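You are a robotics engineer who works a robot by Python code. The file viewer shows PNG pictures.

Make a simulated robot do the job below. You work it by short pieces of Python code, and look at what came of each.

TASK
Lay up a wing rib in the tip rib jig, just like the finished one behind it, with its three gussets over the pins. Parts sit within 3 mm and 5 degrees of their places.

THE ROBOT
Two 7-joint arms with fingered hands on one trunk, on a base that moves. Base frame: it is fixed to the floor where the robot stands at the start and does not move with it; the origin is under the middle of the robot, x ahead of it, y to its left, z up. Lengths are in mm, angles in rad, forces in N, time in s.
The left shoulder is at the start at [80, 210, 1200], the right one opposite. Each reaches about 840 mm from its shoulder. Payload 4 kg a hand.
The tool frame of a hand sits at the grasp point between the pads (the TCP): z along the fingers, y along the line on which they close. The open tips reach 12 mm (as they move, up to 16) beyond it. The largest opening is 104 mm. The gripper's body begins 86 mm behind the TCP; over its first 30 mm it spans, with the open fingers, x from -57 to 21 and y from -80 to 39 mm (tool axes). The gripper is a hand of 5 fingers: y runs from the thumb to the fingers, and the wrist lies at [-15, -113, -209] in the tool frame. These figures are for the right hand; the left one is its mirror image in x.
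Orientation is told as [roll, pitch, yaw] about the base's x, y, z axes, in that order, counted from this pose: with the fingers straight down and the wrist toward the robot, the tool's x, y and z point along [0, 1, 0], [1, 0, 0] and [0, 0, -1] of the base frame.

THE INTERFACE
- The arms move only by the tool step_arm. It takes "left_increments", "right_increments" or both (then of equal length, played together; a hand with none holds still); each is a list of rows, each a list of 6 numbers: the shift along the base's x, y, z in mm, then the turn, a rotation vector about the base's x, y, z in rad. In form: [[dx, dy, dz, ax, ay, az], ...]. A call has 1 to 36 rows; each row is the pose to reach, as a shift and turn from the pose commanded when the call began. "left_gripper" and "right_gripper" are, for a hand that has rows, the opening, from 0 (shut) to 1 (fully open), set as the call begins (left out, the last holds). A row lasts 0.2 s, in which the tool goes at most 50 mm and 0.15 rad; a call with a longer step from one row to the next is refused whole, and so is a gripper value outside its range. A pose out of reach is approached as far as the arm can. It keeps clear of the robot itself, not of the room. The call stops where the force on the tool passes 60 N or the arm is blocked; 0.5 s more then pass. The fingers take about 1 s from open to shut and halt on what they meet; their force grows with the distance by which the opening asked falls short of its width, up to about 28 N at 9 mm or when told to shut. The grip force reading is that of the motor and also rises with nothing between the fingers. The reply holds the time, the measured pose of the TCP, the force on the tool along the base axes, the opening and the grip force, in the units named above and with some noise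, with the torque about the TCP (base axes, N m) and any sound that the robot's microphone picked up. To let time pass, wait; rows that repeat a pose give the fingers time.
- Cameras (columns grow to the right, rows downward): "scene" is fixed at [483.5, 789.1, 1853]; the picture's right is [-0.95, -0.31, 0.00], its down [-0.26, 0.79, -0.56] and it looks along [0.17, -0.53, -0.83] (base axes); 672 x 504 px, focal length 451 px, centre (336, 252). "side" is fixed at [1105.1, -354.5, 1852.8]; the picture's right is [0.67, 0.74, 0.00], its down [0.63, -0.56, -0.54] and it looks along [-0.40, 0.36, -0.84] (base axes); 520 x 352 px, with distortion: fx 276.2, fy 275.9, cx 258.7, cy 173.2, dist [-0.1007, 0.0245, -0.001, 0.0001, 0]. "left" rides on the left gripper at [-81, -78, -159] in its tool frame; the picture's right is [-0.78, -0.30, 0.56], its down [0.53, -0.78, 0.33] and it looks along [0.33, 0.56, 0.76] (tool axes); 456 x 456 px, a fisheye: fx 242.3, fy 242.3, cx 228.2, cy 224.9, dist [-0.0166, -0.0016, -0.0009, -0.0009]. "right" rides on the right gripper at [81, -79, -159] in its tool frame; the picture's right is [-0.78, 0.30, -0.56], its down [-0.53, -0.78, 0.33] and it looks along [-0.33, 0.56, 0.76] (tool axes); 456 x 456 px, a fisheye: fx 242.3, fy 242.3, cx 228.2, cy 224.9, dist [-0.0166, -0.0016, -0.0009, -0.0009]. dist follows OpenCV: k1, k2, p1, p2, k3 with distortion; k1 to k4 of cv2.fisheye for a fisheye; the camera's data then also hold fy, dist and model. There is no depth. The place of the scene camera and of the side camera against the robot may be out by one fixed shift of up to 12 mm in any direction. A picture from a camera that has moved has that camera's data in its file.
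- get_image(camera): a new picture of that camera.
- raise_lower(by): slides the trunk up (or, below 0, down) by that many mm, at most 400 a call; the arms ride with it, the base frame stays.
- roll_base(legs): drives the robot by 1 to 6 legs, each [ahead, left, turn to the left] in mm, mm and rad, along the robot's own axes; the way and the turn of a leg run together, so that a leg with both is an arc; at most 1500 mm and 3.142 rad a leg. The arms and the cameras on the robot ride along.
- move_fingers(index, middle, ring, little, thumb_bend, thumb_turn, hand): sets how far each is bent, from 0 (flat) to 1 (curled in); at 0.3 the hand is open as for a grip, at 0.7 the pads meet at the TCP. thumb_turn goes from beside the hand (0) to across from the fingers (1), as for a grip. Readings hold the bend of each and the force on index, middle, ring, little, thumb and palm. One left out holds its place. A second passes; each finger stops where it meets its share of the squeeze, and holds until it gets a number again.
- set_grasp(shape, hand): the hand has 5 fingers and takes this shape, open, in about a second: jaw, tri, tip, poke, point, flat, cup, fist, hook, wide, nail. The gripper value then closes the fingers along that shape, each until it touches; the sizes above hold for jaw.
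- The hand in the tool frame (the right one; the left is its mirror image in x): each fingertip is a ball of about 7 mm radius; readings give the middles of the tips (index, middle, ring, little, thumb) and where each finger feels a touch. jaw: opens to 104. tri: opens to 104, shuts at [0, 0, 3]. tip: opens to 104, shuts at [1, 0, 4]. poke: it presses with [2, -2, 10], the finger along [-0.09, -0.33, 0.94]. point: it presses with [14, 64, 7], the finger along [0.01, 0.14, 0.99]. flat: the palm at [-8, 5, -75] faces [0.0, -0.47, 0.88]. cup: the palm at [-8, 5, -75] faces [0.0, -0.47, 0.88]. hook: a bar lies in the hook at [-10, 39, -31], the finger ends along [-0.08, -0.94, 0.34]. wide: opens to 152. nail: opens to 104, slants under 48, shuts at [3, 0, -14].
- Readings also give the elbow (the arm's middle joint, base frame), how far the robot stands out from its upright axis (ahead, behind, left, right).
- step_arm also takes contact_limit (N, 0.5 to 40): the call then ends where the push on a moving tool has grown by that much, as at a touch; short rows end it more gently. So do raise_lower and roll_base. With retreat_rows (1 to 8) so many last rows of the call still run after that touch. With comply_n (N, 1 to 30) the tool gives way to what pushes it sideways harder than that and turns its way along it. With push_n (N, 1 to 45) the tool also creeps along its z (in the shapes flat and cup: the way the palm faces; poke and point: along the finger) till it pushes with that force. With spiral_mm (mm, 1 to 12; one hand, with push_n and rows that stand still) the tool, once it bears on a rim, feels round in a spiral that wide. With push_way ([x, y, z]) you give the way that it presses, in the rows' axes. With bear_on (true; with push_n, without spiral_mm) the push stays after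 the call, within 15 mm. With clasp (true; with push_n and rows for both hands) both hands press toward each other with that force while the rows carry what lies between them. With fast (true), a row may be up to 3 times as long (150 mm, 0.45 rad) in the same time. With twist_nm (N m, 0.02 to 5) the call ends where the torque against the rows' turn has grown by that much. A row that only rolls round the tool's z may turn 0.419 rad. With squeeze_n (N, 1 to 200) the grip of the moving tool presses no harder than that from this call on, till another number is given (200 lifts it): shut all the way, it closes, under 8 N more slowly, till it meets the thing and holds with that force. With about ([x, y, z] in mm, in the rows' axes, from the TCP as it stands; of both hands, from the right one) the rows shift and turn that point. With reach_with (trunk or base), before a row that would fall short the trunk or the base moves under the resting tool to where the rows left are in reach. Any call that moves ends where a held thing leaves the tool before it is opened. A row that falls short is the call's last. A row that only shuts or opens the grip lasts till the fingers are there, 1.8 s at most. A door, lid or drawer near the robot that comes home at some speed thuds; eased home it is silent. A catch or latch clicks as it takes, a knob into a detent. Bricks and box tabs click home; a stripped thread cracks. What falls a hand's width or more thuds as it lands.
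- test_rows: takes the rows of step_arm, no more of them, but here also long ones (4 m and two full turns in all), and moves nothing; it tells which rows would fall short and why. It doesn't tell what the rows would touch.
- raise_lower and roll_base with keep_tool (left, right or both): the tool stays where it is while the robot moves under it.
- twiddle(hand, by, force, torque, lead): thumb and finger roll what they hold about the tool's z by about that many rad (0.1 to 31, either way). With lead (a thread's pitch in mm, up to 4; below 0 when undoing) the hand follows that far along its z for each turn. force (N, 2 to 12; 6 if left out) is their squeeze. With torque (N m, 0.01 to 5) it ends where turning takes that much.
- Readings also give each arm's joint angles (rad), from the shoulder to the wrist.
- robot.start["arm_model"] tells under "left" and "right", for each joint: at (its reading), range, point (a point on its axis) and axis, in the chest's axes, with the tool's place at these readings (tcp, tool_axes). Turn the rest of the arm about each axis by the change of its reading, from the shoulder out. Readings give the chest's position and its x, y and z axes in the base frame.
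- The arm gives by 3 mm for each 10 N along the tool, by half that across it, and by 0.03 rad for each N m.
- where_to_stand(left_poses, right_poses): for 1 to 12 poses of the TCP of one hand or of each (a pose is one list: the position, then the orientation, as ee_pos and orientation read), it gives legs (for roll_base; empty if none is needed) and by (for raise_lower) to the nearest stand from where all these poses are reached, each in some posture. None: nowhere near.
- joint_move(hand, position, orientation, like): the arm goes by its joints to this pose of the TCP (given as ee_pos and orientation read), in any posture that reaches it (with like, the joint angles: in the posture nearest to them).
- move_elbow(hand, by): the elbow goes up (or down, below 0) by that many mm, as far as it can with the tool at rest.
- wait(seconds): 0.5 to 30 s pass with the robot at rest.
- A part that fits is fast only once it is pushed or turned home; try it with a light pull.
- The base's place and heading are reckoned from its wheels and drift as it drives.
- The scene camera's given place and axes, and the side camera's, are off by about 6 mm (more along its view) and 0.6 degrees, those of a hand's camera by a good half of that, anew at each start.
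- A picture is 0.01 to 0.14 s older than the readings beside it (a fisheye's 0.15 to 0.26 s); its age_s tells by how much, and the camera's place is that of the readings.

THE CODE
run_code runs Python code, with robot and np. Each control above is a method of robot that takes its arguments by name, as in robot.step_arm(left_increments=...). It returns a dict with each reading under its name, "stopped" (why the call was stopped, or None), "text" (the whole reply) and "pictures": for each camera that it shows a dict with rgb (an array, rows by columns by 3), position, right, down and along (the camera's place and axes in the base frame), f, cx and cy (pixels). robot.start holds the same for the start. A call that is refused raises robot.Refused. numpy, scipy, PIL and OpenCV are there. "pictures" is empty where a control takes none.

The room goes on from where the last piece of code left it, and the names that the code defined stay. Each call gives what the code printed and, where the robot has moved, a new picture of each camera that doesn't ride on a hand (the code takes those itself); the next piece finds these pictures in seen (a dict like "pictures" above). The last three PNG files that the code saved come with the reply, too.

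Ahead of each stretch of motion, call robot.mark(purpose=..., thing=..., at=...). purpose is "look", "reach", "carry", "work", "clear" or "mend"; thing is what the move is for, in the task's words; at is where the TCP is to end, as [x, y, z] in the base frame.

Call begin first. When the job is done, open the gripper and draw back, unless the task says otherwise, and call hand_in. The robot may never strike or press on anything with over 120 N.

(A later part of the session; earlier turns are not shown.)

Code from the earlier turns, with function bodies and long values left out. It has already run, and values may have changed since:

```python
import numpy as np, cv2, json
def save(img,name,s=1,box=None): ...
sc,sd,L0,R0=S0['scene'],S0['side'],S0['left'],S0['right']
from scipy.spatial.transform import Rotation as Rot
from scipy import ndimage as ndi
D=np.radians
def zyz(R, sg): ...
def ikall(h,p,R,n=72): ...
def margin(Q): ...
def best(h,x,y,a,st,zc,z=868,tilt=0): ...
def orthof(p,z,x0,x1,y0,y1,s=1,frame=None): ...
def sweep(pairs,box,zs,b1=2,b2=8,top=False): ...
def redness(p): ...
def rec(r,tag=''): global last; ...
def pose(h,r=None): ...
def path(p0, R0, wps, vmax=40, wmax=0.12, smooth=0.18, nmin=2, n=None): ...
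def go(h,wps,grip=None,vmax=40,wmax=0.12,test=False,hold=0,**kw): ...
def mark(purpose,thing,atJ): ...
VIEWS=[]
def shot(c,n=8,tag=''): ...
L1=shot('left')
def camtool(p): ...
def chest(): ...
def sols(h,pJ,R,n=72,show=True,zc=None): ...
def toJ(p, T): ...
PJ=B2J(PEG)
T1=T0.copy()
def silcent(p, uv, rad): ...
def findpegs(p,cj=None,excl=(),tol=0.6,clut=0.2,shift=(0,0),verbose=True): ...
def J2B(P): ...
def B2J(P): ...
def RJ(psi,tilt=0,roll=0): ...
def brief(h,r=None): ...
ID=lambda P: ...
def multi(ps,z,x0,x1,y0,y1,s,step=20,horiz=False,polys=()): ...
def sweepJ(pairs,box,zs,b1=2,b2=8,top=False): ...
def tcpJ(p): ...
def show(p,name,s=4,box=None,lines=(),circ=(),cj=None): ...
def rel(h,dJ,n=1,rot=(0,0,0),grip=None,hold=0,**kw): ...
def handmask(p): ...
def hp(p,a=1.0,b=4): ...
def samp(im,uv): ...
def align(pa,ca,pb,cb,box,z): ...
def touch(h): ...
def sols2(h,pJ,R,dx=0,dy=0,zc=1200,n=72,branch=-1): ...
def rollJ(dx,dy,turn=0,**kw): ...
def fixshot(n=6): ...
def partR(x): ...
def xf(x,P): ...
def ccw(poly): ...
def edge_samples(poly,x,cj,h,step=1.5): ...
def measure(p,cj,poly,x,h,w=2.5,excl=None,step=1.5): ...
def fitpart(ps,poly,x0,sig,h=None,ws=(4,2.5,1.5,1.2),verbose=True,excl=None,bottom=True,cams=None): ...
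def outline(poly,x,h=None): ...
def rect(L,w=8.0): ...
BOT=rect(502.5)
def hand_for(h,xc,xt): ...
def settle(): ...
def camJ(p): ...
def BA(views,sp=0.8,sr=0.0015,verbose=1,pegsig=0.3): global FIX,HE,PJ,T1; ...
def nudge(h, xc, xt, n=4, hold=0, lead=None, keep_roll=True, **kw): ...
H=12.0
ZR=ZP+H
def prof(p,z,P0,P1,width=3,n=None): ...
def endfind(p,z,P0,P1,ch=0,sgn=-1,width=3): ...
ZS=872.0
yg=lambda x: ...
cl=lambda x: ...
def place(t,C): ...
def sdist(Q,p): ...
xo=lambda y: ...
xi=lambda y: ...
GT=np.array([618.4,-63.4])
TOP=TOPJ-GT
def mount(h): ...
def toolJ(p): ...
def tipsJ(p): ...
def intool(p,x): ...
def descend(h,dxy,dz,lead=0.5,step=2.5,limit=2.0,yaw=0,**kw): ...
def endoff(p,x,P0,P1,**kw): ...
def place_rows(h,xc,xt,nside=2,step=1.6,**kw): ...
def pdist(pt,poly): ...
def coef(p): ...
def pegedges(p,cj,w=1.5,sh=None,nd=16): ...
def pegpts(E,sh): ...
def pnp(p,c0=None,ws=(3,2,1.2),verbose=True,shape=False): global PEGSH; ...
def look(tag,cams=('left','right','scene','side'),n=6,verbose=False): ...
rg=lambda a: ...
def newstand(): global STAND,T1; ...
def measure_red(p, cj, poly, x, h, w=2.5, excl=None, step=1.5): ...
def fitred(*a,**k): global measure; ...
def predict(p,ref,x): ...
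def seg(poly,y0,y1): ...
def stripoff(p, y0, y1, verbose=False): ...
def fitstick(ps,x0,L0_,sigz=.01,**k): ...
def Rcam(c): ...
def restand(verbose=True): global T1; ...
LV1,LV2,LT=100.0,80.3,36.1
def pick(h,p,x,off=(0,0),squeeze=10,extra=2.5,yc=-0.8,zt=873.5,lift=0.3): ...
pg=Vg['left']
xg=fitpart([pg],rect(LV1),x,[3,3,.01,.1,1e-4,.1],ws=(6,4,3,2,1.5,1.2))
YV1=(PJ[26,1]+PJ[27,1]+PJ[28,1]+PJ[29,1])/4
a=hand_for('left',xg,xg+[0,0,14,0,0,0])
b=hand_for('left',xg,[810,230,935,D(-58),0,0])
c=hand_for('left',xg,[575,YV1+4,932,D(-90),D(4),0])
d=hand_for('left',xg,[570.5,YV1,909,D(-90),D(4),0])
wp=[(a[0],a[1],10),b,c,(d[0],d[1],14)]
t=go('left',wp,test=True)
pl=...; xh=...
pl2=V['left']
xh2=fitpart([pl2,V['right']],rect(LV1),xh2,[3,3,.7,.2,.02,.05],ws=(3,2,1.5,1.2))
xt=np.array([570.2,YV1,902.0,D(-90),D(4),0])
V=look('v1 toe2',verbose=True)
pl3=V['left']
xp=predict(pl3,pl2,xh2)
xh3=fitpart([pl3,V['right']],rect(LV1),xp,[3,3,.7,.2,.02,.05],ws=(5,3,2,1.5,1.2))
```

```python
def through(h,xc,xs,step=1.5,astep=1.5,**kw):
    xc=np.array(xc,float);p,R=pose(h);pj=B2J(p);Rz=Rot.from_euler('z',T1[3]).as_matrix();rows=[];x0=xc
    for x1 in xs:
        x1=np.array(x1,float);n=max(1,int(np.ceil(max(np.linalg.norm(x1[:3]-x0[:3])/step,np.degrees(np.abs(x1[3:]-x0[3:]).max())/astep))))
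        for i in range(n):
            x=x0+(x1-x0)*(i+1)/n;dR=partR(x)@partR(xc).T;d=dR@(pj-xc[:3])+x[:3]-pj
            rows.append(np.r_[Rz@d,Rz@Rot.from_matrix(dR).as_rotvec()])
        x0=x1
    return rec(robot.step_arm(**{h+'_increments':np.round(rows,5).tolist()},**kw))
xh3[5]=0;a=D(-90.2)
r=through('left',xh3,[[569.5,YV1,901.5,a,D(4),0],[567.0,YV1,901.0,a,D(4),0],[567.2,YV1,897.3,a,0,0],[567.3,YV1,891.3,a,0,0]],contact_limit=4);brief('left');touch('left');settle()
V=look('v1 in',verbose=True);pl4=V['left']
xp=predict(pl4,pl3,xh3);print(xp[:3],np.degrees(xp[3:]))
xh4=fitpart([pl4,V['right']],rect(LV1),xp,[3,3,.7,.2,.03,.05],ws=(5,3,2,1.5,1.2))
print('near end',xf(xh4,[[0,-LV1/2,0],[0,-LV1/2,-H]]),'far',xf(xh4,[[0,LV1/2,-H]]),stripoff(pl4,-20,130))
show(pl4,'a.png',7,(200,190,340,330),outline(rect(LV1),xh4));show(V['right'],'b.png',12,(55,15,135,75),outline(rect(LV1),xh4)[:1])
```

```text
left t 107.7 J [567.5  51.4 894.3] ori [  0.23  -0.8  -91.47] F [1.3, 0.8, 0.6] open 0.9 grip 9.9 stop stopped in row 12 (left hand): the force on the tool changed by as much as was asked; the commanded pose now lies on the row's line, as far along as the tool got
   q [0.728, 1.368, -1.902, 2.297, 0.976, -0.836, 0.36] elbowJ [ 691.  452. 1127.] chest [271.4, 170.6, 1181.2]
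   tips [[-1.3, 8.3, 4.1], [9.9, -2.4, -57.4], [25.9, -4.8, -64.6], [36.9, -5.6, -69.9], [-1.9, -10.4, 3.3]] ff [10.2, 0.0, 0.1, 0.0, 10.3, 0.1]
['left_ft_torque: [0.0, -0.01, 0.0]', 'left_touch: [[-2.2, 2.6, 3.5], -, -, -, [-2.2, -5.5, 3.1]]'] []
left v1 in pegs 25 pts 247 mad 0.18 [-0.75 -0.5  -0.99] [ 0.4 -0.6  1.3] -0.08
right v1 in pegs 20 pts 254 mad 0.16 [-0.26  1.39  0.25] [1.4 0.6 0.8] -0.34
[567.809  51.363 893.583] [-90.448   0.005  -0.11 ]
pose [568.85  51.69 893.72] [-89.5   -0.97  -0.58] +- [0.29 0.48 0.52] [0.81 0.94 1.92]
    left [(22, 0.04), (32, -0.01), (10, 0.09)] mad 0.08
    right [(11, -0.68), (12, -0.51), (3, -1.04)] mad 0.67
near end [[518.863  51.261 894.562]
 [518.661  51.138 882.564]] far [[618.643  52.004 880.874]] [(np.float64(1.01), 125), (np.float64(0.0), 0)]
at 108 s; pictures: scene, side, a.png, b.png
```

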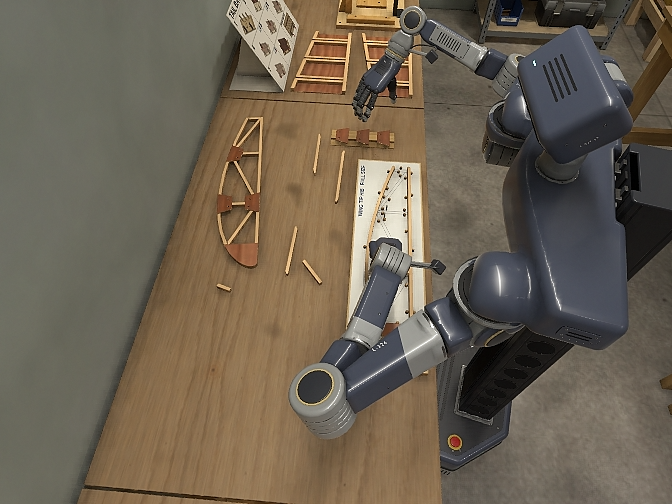

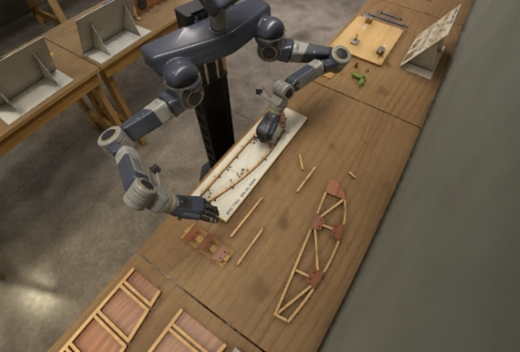

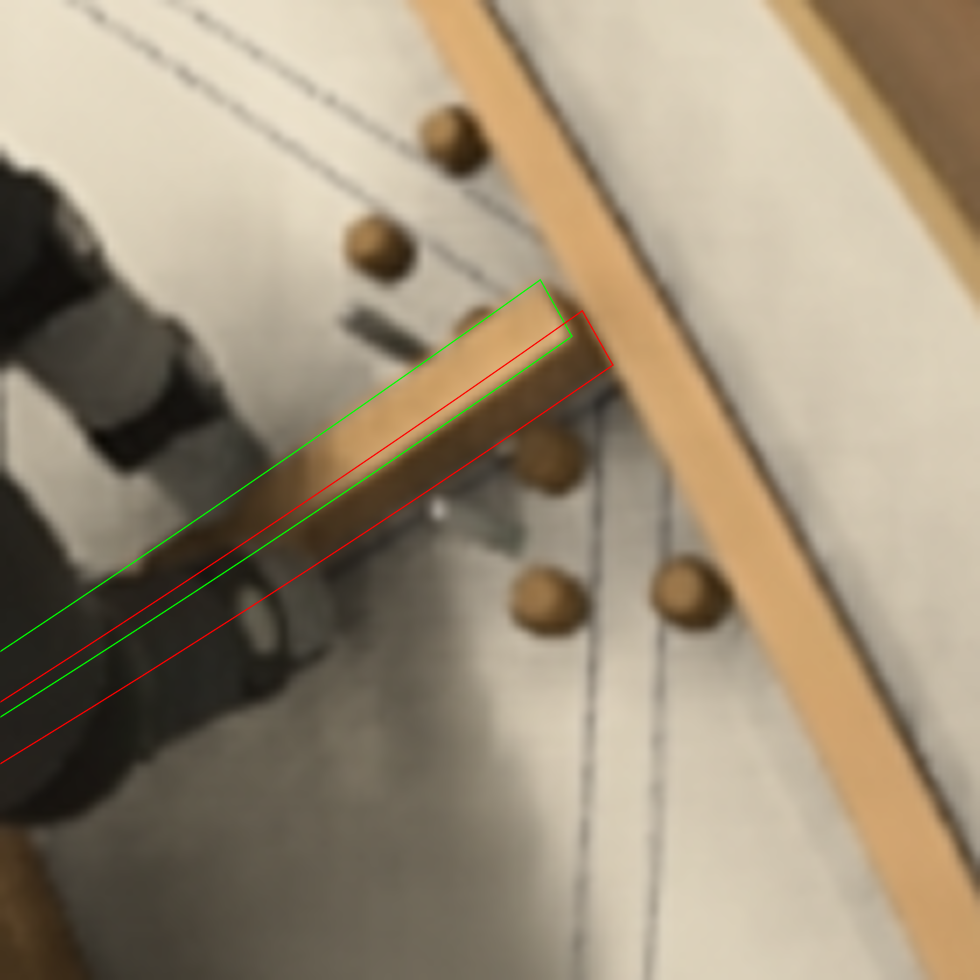

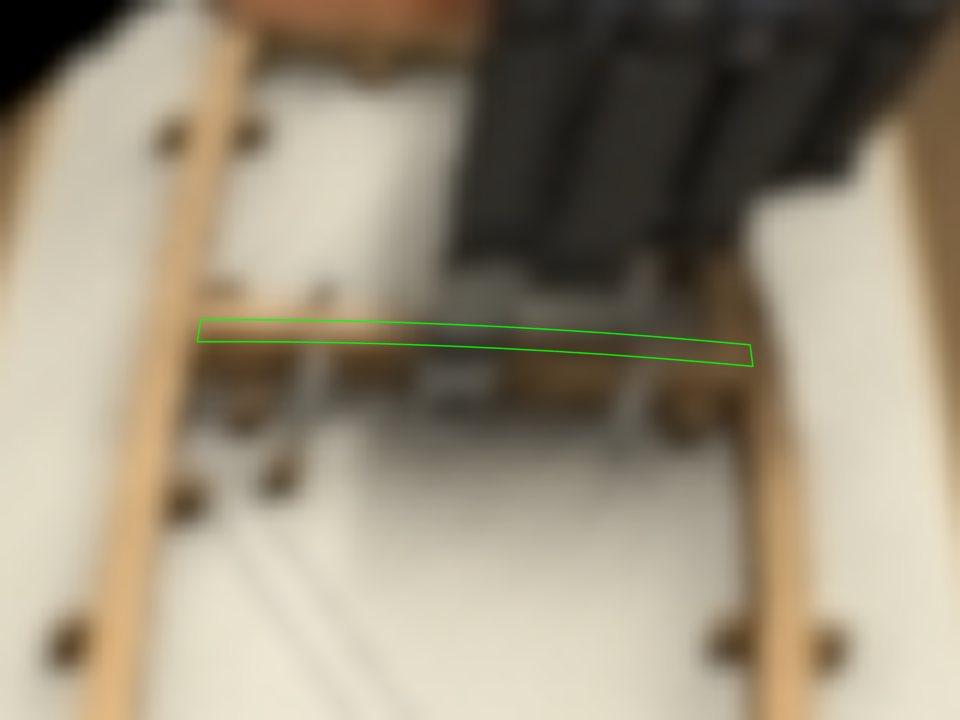

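```python
x0=np.array([568.2,51.5,893.6,D(-90),0,0])
r=through('left',x0,[[569.4,51.5,892.8,D(-90),0,0],[571.0,51.5,892.2,D(-90),0,0],[571.0,51.5,892.19,D(-90),0,0],[569.2,51.5,891.6,D(-90),0,0],[569.2,51.5,889.2,D(-90),0,0]],step=1.0,contact_limit=6);brief('left');touch('left');settle();touch('left')
V=look('v1 in2',verbose=True);pl5=V['left']
xp=predict(pl5,pl3,xh3);print(xp[:3],np.degrees(xp[3:]))
xh5=fitpart([pl5],rect(LV1),xp,[3,3,.7,.2,.03,.05],ws=(5,3,2,1.5,1.2))
print('near end',xf(xh5,[[0,-LV1/2,0],[0,-LV1/2,-H]]),'far',xf(xh5,[[0,LV1/2,-H]]),stripoff(pl5,-20,130),stripoff(pl5,-130,-20),stripoff(pl5,-300,-130))
show(pl5,'a.png',4,(150,100,380,400),outline(rect(LV1),np.array([568.8,YV1,ZR,D(-90),0,0]))+outline(TOP,np.array([*GT,ZR,0,0,0]))[:1])
```

```text
left t 110.5 J [568.4  51.3 890.6] ori [  0.23  -0.8  -91.59] F [2.0, 0.9, 2.6] open 2.6 grip 10.6 stop None
   q [0.73, 1.354, -1.918, 2.29, 0.955, -0.831, 0.356] elbowJ [ 684.  453. 1122.] chest [271.3, 170.5, 1181.2]
   tips [[-1.3, 8.3, 4.1], [9.9, -2.4, -57.4], [25.9, -4.8, -64.6], [36.9, -5.6, -69.9], [-1.9, -10.4, 3.3]] ff [13.2, 0.0, 0.0, 0.0, 10.6, 0.0]
['left_ft_torque: [-0.03, 0.01, -0.01]', 'left_touch: [[-2.9, 4.8, 6.2], -, -, -, [-1.4, -3.8, 2.5]]'] []
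['left_mean force: [1.77, 0.43, 2.68]', 'left_ft_torque: [-0.01, 0.01, 0.03]', 'left_touch: [[-3.7, 5.4, 6.2], -, -, -, [-2.7, -3.7, 2.8]]'] []
left v1 in2 pegs 26 pts 248 mad 0.19 [ 0.44  1.64 -1.42] [ 0.8 -0.7  1.1] -0.06
right v1 in2 pegs 20 pts 254 mad 0.16 [-0.16  1.33  0.27] [1.2 0.7 0.7] -0.32
[567.734  51.145 889.148] [-90.473  -0.041  -0.171]
pose [568.62  50.86 889.15] [-90.33   0.11   0.13] +- [0.49 0.58 0.69] [1.14 1.63 2.04]
    left [(18, -0.12), (30, -0.01), (7, -0.25)] mad 0.12
near end [[518.617  51.156 889.059]
 [518.64   51.182 877.059]] far [[618.638  50.598 877.245]] [(np.float64(0.61), 143), (np.float64(0.0), 0)] [(np.float64(0.49), 106), (np.float64(-1.35), 21)] [(np.float64(0.33), 166), (np.float64(-1.69), 75)]
at 111 s; pictures: scene, side, a.png
```

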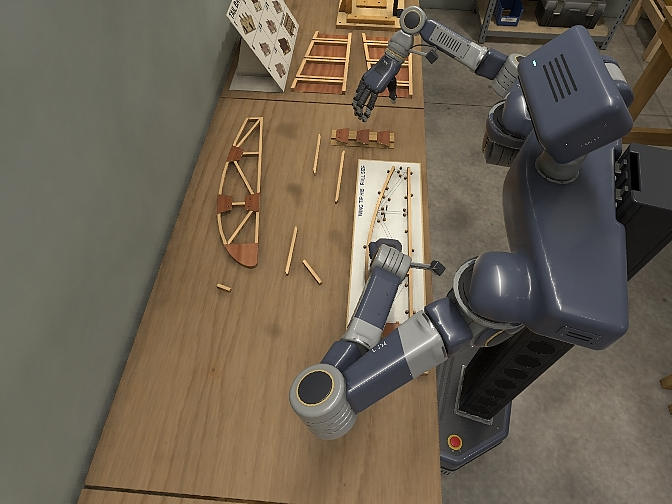

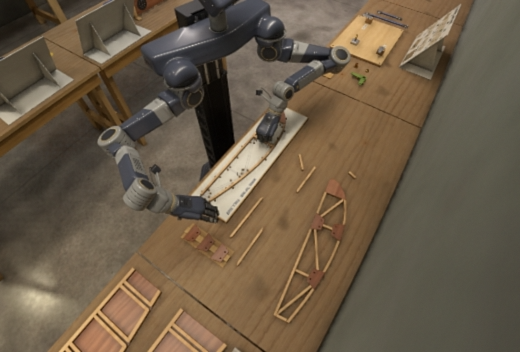

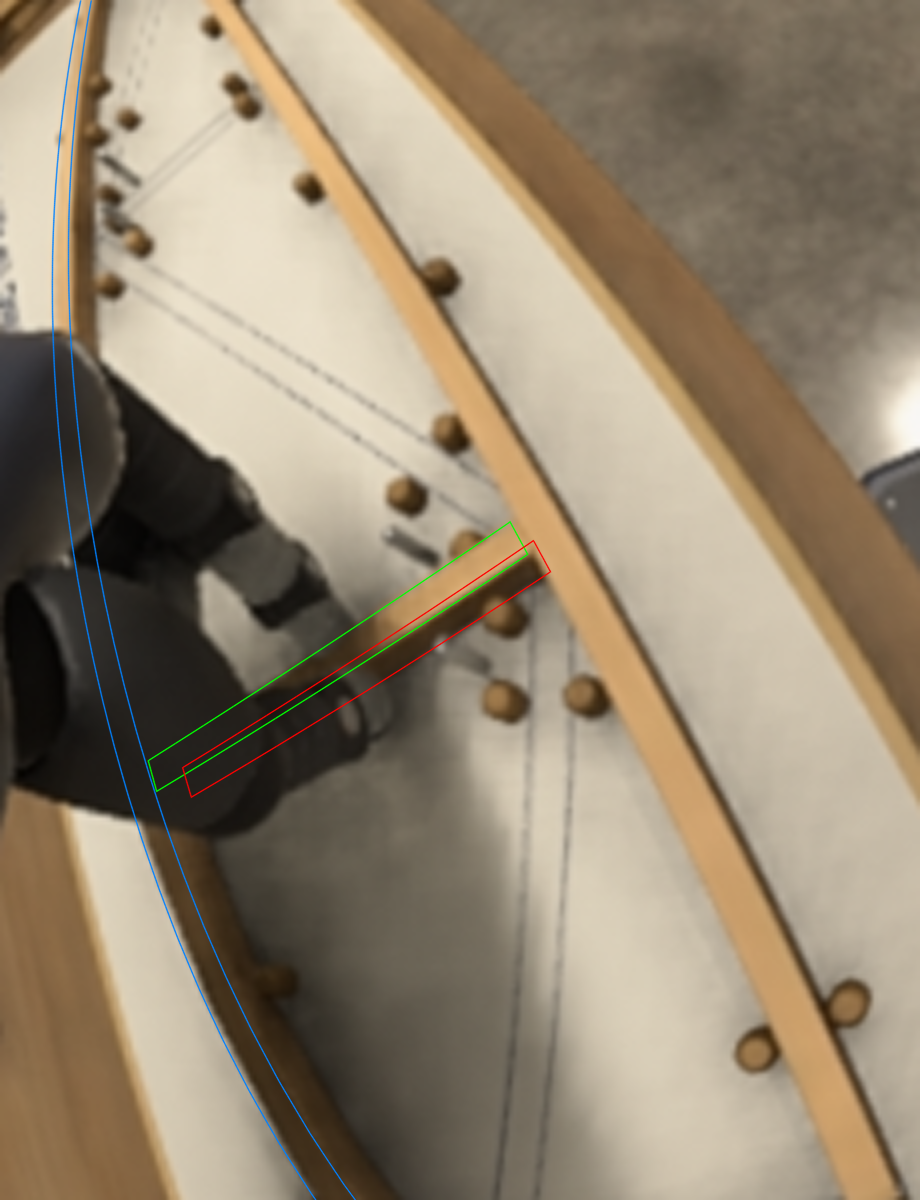

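```python
def tagv(tag,c): return [p for p in VIEWS if p.get('tag')==tag and p['cam']==c][-1]
def shiftX(pa,pb,y0,y1,xc,z=None):
    # sideways shift of a strip between two pictures taken from nearly the same place
    z=z or ZR;sh=[]
    for y in np.arange(y0,y1,4.):
        x=xc(y);a=prof(pa,z,[x-9,y],[x+9,y],2)[1][:,2];b=prof(pb,z,[x-9,y],[x+9,y],2)[1][:,2]
        ga,gb=[np.gradient(ndi.gaussian_filter1d(v,3)) for v in (a,b)];cc=np.correlate(gb,ga,'full');k=np.argmax(cc[len(a)-31:len(a)+30])-30;sh.append(k*0.1)
    return round(float(np.median(sh)),2)
pa,pb=tagv('after nose','right'),V['right']
for y0,y1 in ((-305,-250),(-195,-160),(-105,-40),(-15,20),(110,150)):
    print(y0,y1,'bot',shiftX(pa,pb,y0,y1,lambda y:514.2),'top',shiftX(pa,pb,y0,y1,lambda y:xi(y)+4))
for p in [tagv(t_,'left') for t_ in ('bot down','top hover jig','top down','top pressed','nose hover jig','after nose')]: print(p['tag'],p['J']['position'].round(0),end='; ')
print()
ps=[tagv(t_,'left') for t_ in ('bot down','top hover jig','top down','top released','top press hover','top pressed','nose hover jig','after nose')]
for p in ps: p['J']=pnp(p,verbose=False)
x=fitpart(ps,BOT,[514.3,-61,ZR,0,0,0],[2,.01,3,.01,1e-4,1e-4],ws=(2,1.5,1.2),bottom=False,excl=seg(BOT,-300,180))
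```

```text
-305 -250 bot -0.35 top -0.1
-195 -160 bot -0.1 top 0.0
-105 -40 bot -0.2 top -0.1
-15 20 bot -0.1 top -0.1
110 150 bot -0.1 top 1.4
bot down [ 437. -156. 1050.]; top hover jig [ 521. -139. 1065.]; top down [ 525. -143. 1051.]; top pressed [ 478. -304. 1064.]; nose hover jig [ 494.  332. 1069.]; after nose [ 577.  301. 1127.]; 
pose [514.25 -61.   889.9 ] [-0.01  0.   -0.  ] +- [0.02 0.01 0.11] [0.01 0.01 0.01]
    left [(135, 0.12), (153, 0.25), (0, None)] mad 0.24
    left [(197, 0.43), (222, -0.09), (0, None)] mad 0.37
    left [(192, -0.01), (236, 0.08), (0, None)] mad 0.12
    left [(211, 0.14), (234, 0.02), (0, None)] mad 0.14
    left [(102, 0.17), (163, -0.16), (0, None)] mad 0.18
    left [(102, 0.15), (153, -0.22), (0, None)] mad 0.24
    left [(93, 0.12), (96, -0.52), (0, None)] mad 0.42
    left [(119, -0.13), (120, 0.18), (0, None)] mad 0.21
at 111 s; pictures: none, as the robot has not moved
```

```python
mark('work','top cap strip',[572,51,891])
x0=np.array([568.0,51.5,890,D(-90),0,0])
r=through('left',x0,[[568.8,51.5,891.2,D(-90),0,0],[572.3,51.5,891.2,D(-90),0,0]],step=0.9,contact_limit=5.5);brief('left');settle();touch('left')
V=look('v1 push',verbose=True);pl6=V['left']
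xp=predict(pl6,pl5,xh5);print(xp[:3],np.degrees(xp[3:]))
xh6=fitpart([pl6],rect(LV1),xp,[3,3,.7,.2,.03,.05],ws=(5,3,2,1.5,1.2))
print(stripoff(pl6,-20,130),stripoff(pl6,-130,-20),stripoff(pl6,-300,-130))
for y0,y1 in ((-305,-250),(-195,-160),(-105,-40),(110,150)):
    print(y0,y1,'bot',shiftX(pa,V['right'],y0,y1,lambda y:514.2),'top',shiftX(pa,V['right'],y0,y1,lambda y:xi(y)+4))
```

```text
left t 112.6 J [570.9  52.2 892.6] ori [  0.11  -0.8  -91.59] F [-2.6, -1.4, -1.2] open 0.8 grip 9.6 stop None
   q [0.735, 1.368, -1.909, 2.281, 0.986, -0.822, 0.335] elbowJ [ 689.  451. 1127.] chest [270.6, 170.3, 1181.2]
   tips [[-2.8, 8.6, 4.5], [9.9, -2.4, -57.4], [25.9, -4.8, -64.6], [36.9, -5.6, -69.9], [-2.7, -9.6, 3.0]] ff [9.8, 0.1, 0.0, 0.0, 9.5, 0.0]
['left_mean force: [-2.69, -0.94, 0.06]', 'left_ft_torque: [-0.01, 0.02, -0.01]', 'left_touch: [[-3.5, 3.9, 3.6], -, -, -, [-2.7, -4.4, 4.1]]'] []
left v1 push pegs 24 pts 252 mad 0.18 [-0.46  1.04 -1.13] [ 0.2 -1.6 -1.6] -0.12
right v1 push pegs 21 pts 257 mad 0.16 [-0.15  1.29  0.43] [1.3 0.6 1. ] -0.35
[572.108  51.027 890.556] [-90.348  -0.002   0.153]
pose [570.37  51.5  890.54] [-89.36  -0.36  -1.07] +- [0.39 0.54 0.69] [1.04 1.48 1.95]
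    left [(21, 0.15), (34, 0.03), (14, 0.14)] mad 0.13
[(np.float64(0.51), 141), (np.float64(0.0), 0)] [(np.float64(0.29), 106), (np.float64(-0.24), 23)] [(np.float64(0.17), 165), (np.float64(0.44), 74)]
-305 -250 bot -0.3 top 0.4
-195 -160 bot -0.1 top 0.7
-105 -40 bot -0.2 top 0.2
110 150 bot -0.05 top 2.85
at 113 s; pictures: scene, side
```

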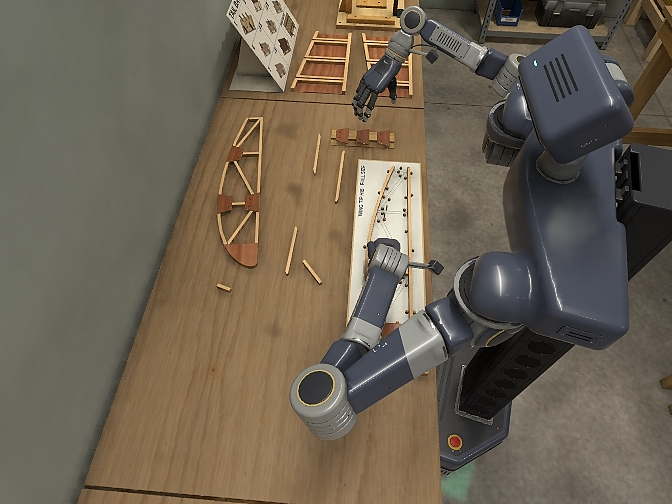

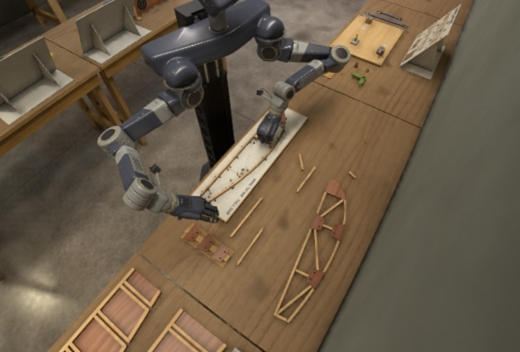

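```python
mark('carry','main post',[569,YV1,891])
r=rel('left',[-2.9,0,-0.7],3,hold=1);brief('left');touch('left')
mark('clear','main post',[569,YV1,930])
r=rel('left',[0,0,0.4],1,hold=2,grip=0.2);brief('left')
V=look('v1 released',cams=('left',),verbose=True);pl=V['left']
xv1f=fitpart([pl],rect(LV1),[568.8,YV1,ZR,D(-90),0,0],[3,3,.01,.1,1e-4,1e-4],ws=(3,2,1.5,1.2))
show(pl,'a.png',7,(200,190,340,330),outline(rect(LV1),xv1f))
xt0,_=fitstick([L1,sc],[972,119,ZS,D(-107),0,0],35.5)
for tl in (0,5,10): print(tl,sols2('left',[*xt0[:2],873],RJ(np.degrees(xt0[3]),tl),0,0,chest()[0][2]))
```

```text
left t 114.0 J [569.8  52.5 892. ] ori [  0.23  -0.8  -91.47] F [0.8, -0.5, 0.2] open 0.1 grip 10.0 stop None
   q [0.731, 1.358, -1.913, 2.288, 0.967, -0.829, 0.349] elbowJ [ 686.  452. 1127.] chest [271.2, 170.4, 1181.2]
   tips [[-1.5, 7.3, 4.6], [9.9, -2.4, -57.4], [25.9, -4.8, -64.6], [36.9, -5.6, -69.9], [-1.8, -9.5, 2.9]] ff [10.0, 0.0, 0.0, 0.1, 9.9, 0.0]
['left_ft_torque: [0.0, 0.01, -0.02]', 'left_touch: [[-1.2, 2.6, 3.9], -, -, -, [-1.0, -4.2, 4.2]]'] []
left t 115.6 J [569.3  52.5 892. ] ori [  0.23  -0.8  -91.59] F [0.2, 0.8, 0.7] open 23.1 grip 0.0 stop None
   q [0.731, 1.358, -1.913, 2.288, 0.967, -0.831, 0.349] elbowJ [ 686.  452. 1127.] chest [271.0, 170.5, 1181.2]
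   tips [[-0.1, 18.3, 3.3], [8.1, -3.3, -47.5], [24.8, -7.4, -55.7], [35.9, -8.4, -62.1], [0.0, -17.7, 3.3]] ff [0.0, 0.1, 0.0, 0.1, 0.0, 0.0]
left v1 released pegs 26 pts 249 mad 0.19 [ 0.01  0.26 -0.46] [ 1.4 -2.3 -0.5] -0.08
pose [569.18  51.76 890.1 ] [-90.93   0.    -0.  ] +- [0.31 0.36 0.01] [0.62 0.01 0.01]
    left [(24, 0.07), (34, 0.04), (9, -0.81)] mad 0.11
pose [972.59 119.83 872.  ] [-107.48    0.     -0.  ] +- [0.86 0.47 0.01] [2.04 0.01 0.01]
    left [(10, 0.05), (10, -0.05), (2, 0.04)] mad 0.06
    scene [(11, 0.12), (11, -0.02), (2, -0.29)] mad 0.11
   L 36.5 [[(17.9, 8.7), (18.3, 37.2)], [(-19.3, 17.5), (-17.5, 58.7)]]
0 (array([ 0.125,  1.396, -0.123,  0.019,  0.755, -1.555, -1.814]), array([ 723.872,  261.454, 1109.047]), np.float64(-0.016012401451072855))
5 (array([ 0.152,  1.214, -0.117,  0.377,  0.759, -1.618, -1.752]), array([ 706.753,  270.804, 1057.347]), np.float64(0.34221430068279257))
10 (array([ 0.338,  1.184, -0.775,  0.571,  1.356, -1.47 , -1.664]), array([ 703.264,  333.034, 1054.387]), np.float64(0.5358178148529825))
at 116 s; pictures: scene, side, a.png
```

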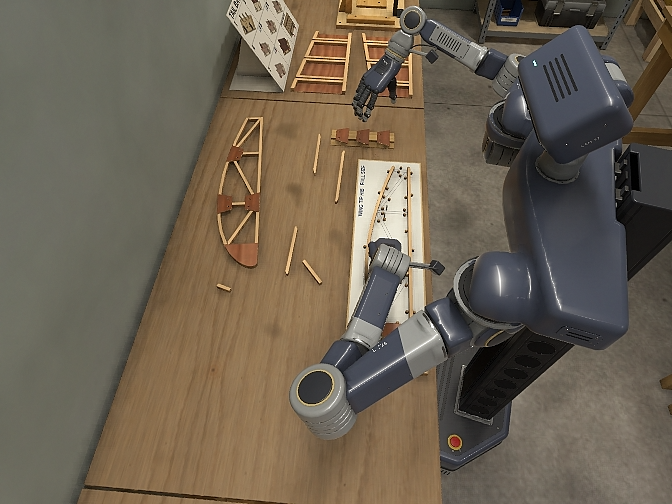

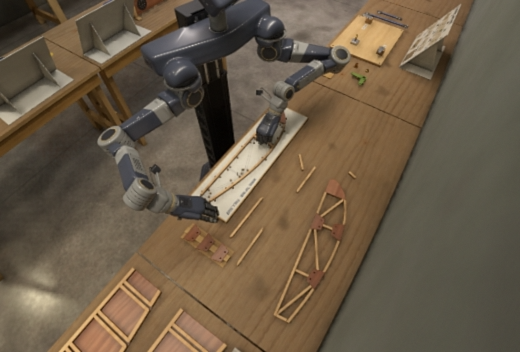

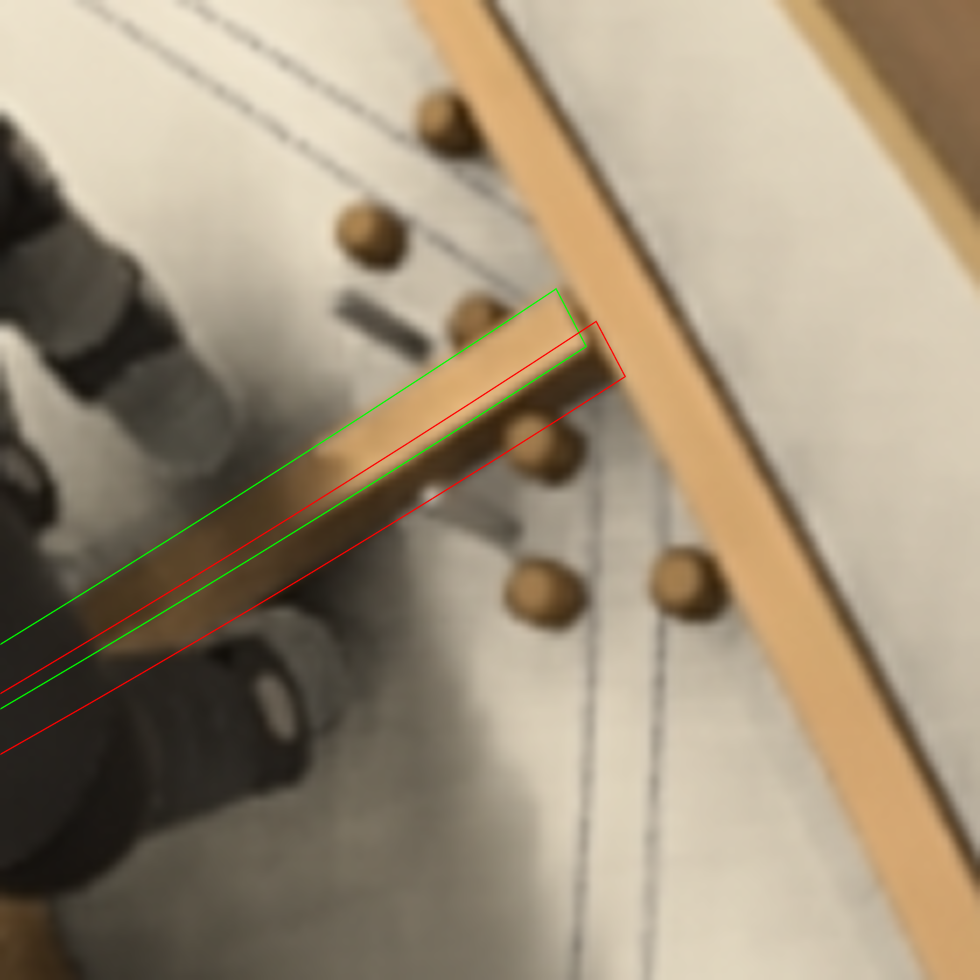

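```python
OFFT=(0,-10.0);gp=xf(xt0,[[*OFFT,0]])[0];psi=np.degrees(xt0[3])
mark('clear','main post',[575,55,935])
p,R=pose('left');pj=B2J(p)
mark('reach','tail post',[gp[0],gp[1],873])
wp=[(pj+[0,0,40],R,18),([780,110,950],RJ(-100,4)),([gp[0]-6,gp[1],925],RJ(psi,8)),([gp[0],gp[1],886],RJ(psi,8),18)]
t=go('left',wp,test=True)
if 'every row' in t['text']:
    r=go('left',wp,hold=2);brief('left')
    V=look('tail hover',cams=('left',),verbose=True);pl=V['left']
    x=fitpart([pl],rect(LT),xt0,[3,3,.01,.1,1e-4,1e-4],ws=(5,3,2,1.5,1.2));print(toolJ(pl)[0],intool(pl,x)[0])
    show(pl,'a.png',7,(170,200,310,330),outline(rect(LT),x),circ=[(c,7.5) for c in tipsJ(pl)[[0,4]]])
```

```text
17 every row is in reach
left fingertips at the last pose, as now bent (base frame): [[902.0, 325.0, 881.0], [904.0, 347.0, 934.0], [919.0, 349.0, 944.0], [930.0, 349.0, 952.0], [904.0, 361.0, 883.0]]
left t 119.5 J [962.8 123.1 884.6] ori [   8.25    0.23 -107.4 ] F [-0.3, 0.3, 0.9] open 23.1 grip 0.0 stop None
   q [0.466, 1.354, -1.442, 0.663, 1.981, -1.304, -1.609] elbowJ [ 716.  383. 1122.] chest [272.2, 171.2, 1185.4]
   tips [[-0.1, 18.3, 3.3], [8.1, -3.3, -47.5], [26.0, -7.6, -55.1], [36.1, -8.4, -61.8], [0.0, -17.7, 3.3]] ff [0.0, 0.1, 0.1, 0.1, 0.0, 0.1]
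few pegs
pose [973.24 119.3  872.  ] [-107.31    0.     -0.  ] +- [0.57 0.98 0.01] [4.01 0.01 0.01]
    left [(1, 0.04), (2, 0.16), (9, -0.12)] mad 0.17
[963.466 122.286 884.686] [ 8.314 -0.018 14.012]
at 120 s; pictures: scene, side, a.png
```

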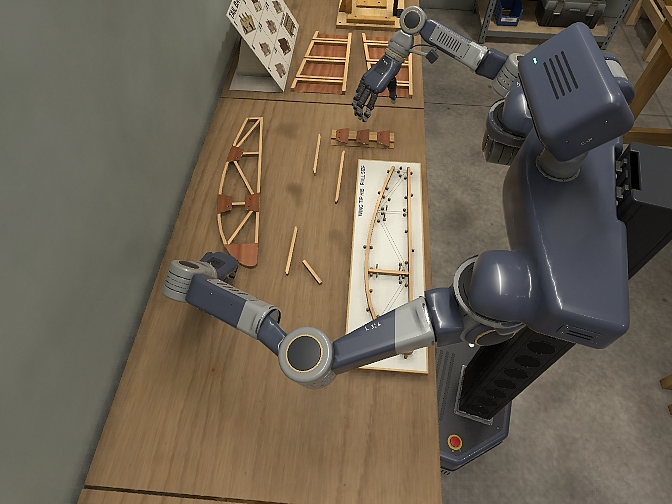

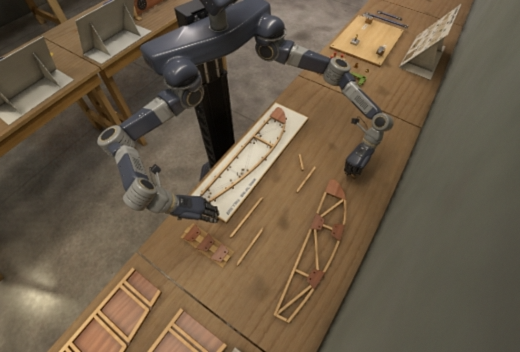

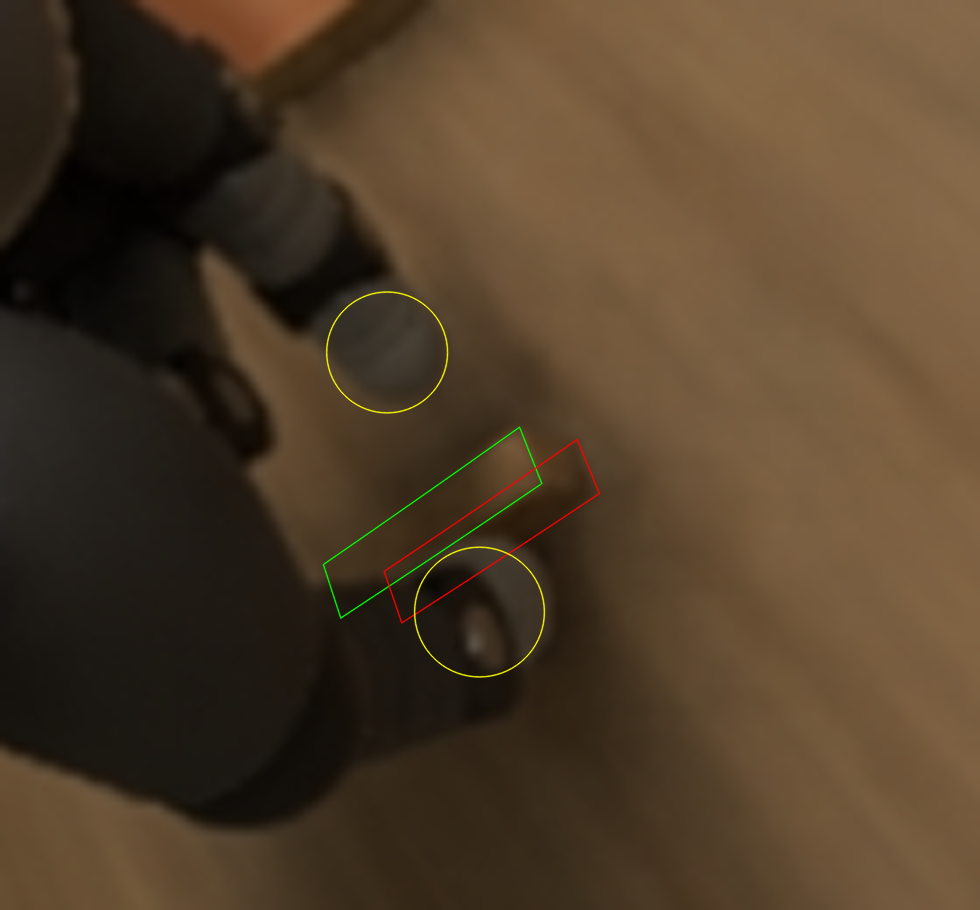

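```python
def bright(p,g=2.6,off=0):
    q=dict(p);q.pop('coef',None);q['f32']=np.clip((p['f32']-off)*g,0,400);q['rgb']=np.clip(q['f32'],0,255).astype(np.uint8);return q
pl=look('tail hover2',cams=('left',),n=24)['left'];pb_=bright(pl)
x=fitpart([pb_],rect(LT),xt0,[3,3,.01,.1,1e-4,1e-4],ws=(3,2,1.5,1.2));print(intool(pl,x)[0])
a=show(pb_,None,10,(200,240,275,305));b=show(pb_,None,10,(200,240,275,305),outline(rect(LT),x))
save(np.hstack([a,b]),'a.png')
```

```text
few pegs
pose [973.3  119.26 872.  ] [-107.73    0.     -0.  ] +- [0.39 0.36 0.01] [1.63 0.01 0.01]
    left [(11, 0.05), (17, 0.04), (14, -0.18)] mad 0.19
[ 8.396  0.016 14.022]
at 120 s; pictures: a.png
```

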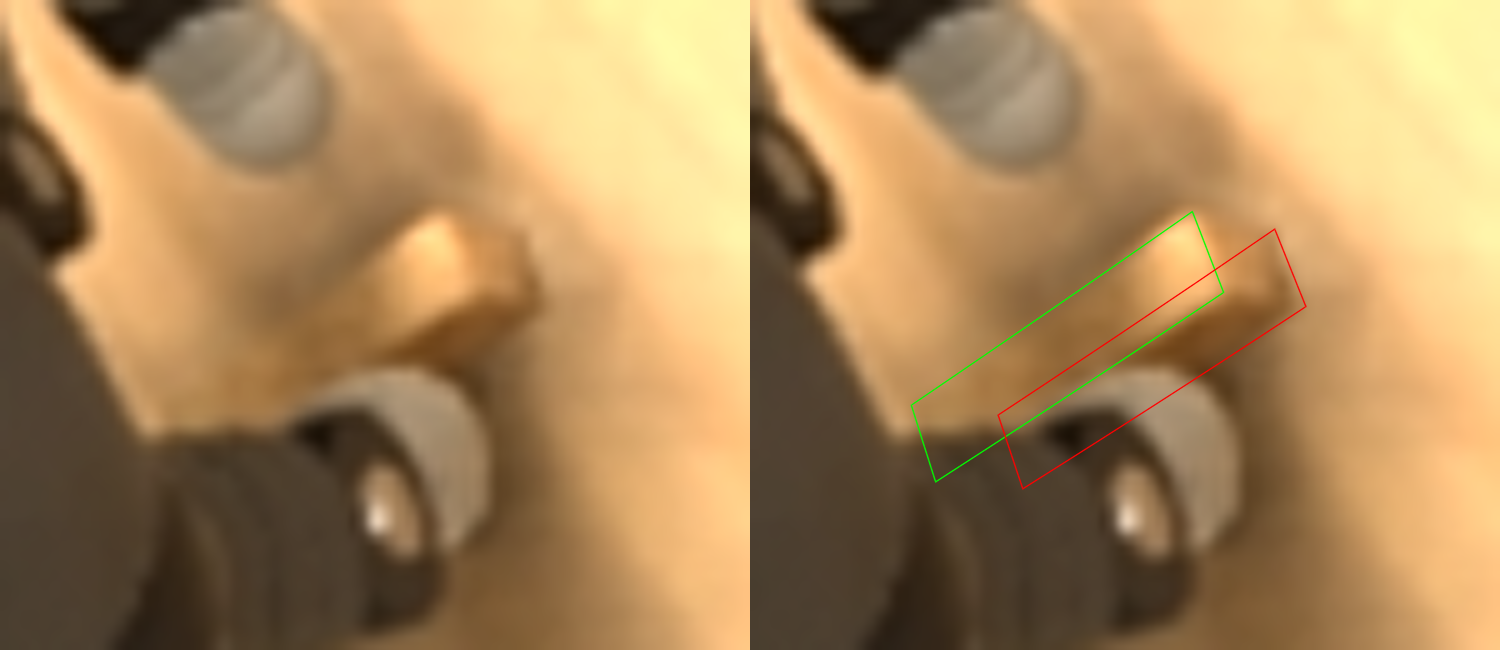

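```python
def pick(h,p,x,off=(0,0),squeeze=10,extra=2.5,ctr=(-1.0,-0.6,3.4),zt=873.3,lift=0.3,yaw=0):
    t,R=toolJ(p);d=xf(x,[[*off,0]])[0]-(t+R@np.array(ctr));print('shift',d[:2].round(1))
    r=descend(h,d[:2],zt-t[2]-extra,step=2.2,yaw=yaw);brief(h)
    if not r['stopped']:
        r=descend(h,(0,0),-3,step=1.0);brief(h)
    r=rel(h,[0,0,lift],1,hold=3,grip=0.0,squeeze_n=squeeze);brief(h);touch(h)
pick('left',pl,x,OFFT,squeeze=9)
pg=look('tail gripped',cams=('left',),n=20)['left'];pb_=bright(pg)
xg=fitpart([pb_],rect(LT),x,[3,3,.01,.15,1e-4,.1],ws=(4,3,2,1.5,1.2));print(toolJ(pg)[0],intool(pg,xg)[0])
a=show(pb_,None,10,(200,240,275,305));b=show(pb_,None,10,(200,240,275,305),outline(rect(LT),xg))
save(np.hstack([a,b]),'a.png')
```

```text
shift [ 0.6 -0.7]
left t 121.8 J [963.4 122.9 873.1] ori [   8.25    0.23 -107.28] F [-0.8, 0.4, -0.4] open 16.9 grip 6.7 stop stopped in row 7 (left hand): the force on the tool changed by as much as was asked; the commanded pose now lies on the row's line, as far along as the tool got
   q [0.454, 1.333, -1.436, 0.641, 1.97, -1.293, -1.627] elbowJ [ 717.  377. 1112.] chest [272.4, 171.3, 1185.3]
   tips [[-1.2, 9.7, 1.9], [7.5, -4.2, -50.7], [25.3, -7.0, -58.5], [35.8, -7.6, -63.8], [0.0, -9.7, 1.1]] ff [1.3, 0.0, 0.0, 0.1, 1.3, 0.0]
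left t 122.8 J [963.4 122.9 873.4] ori [   8.25    0.23 -107.28] F [0.2, -1.0, -0.1] open 10.6 grip 4.1 stop None
   q [0.454, 1.333, -1.436, 0.641, 1.97, -1.293, -1.627] elbowJ [ 717.  377. 1112.] chest [272.2, 171.2, 1185.4]
   tips [[-0.9, 10.0, 2.8], [8.4, -3.9, -55.8], [24.3, -6.3, -63.2], [36.5, -6.7, -68.2], [0.2, -10.4, 2.1]] ff [1.9, 0.1, 0.1, 0.0, 2.1, 0.0]
['left_mean force: [0.01, 0.0, 0.03]', 'left_ft_torque: [0.03, 0.01, 0.03]', 'left_touch: [[-1.7, 5.3, 2.8], -, -, -, [0.1, -2.7, 1.7]]'] []
few pegs
pose [971.75 118.49 872.  ] [-108.31    0.      1.42] +- [0.44 0.48 0.01] [2.34 0.01 3.32]
    left [(11, -0.0), (14, -0.17), (9, 0.07)] mad 0.24
[963.173 122.243 873.043] [9.063 1.035 2.341]
at 123 s; pictures: scene, side, a.png
```

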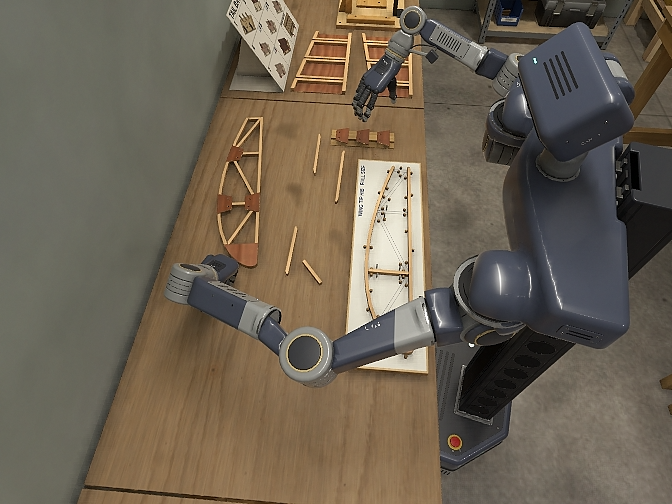

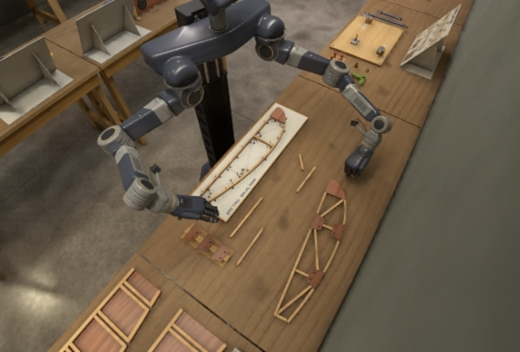

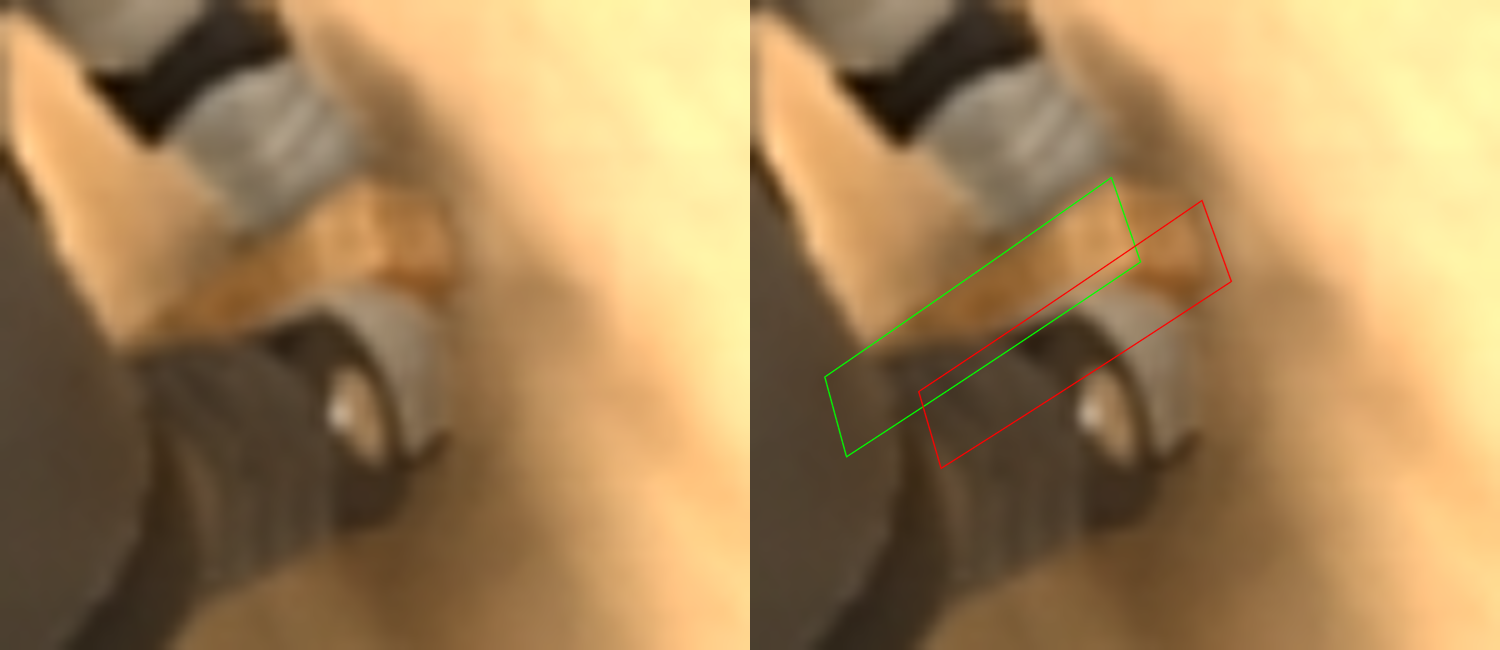

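```python
r=rel('left',[0,0,-1.5],1,hold=4,grip=0.0,squeeze_n=8);brief('left');touch('left')
pg=look('tail gripped2',cams=('left',),n=20)['left'];pb_=bright(pg)
xg=fitpart([pb_],rect(LT),xg,[3,3,.01,.15,1e-4,.1],ws=(3,2,1.5,1.2),bottom=False);print(toolJ(pg)[0],intool(pg,xg)[0])
a=show(pb_,None,10,(200,240,275,305));b=show(pb_,None,10,(200,240,275,305),outline(rect(LT),xg))
save(np.hstack([a,b]),'a.png')
```

```text
left t 124.2 J [962.8 121.2 871.9] ori [   8.25    0.23 -107.28] F [-0.7, -0.3, 2.5] open 9.7 grip 7.4 stop None
   q [0.452, 1.332, -1.435, 0.637, 1.97, -1.292, -1.63] elbowJ [ 717.  375. 1112.] chest [272.0, 171.1, 1185.4]
   tips [[-1.8, 8.3, 2.8], [7.2, -3.2, -58.1], [25.2, -5.2, -65.4], [37.3, -4.7, -70.4], [0.3, -8.3, 1.9]] ff [6.9, 0.1, 0.0, 0.0, 5.9, 0.0]
['left_mean force: [-0.15, 0.17, 2.48]', 'left_ft_torque: [0.02, 0.0, 0.02]', 'left_touch: [[-1.8, 5.2, 4.1], -, -, -, [-1.4, -4.5, 2.4]]'] []
few pegs
pose [971.9  117.02 872.  ] [-110.02    0.      3.93] +- [0.56 0.41 0.01] [1.93 0.01 4.75]
    left [(16, -0.12), (12, -0.4), (0, None)] mad 0.42
[964.215 120.762 872.032] [8.364 1.278 1.233]
at 124 s; pictures: scene, side, a.png
```

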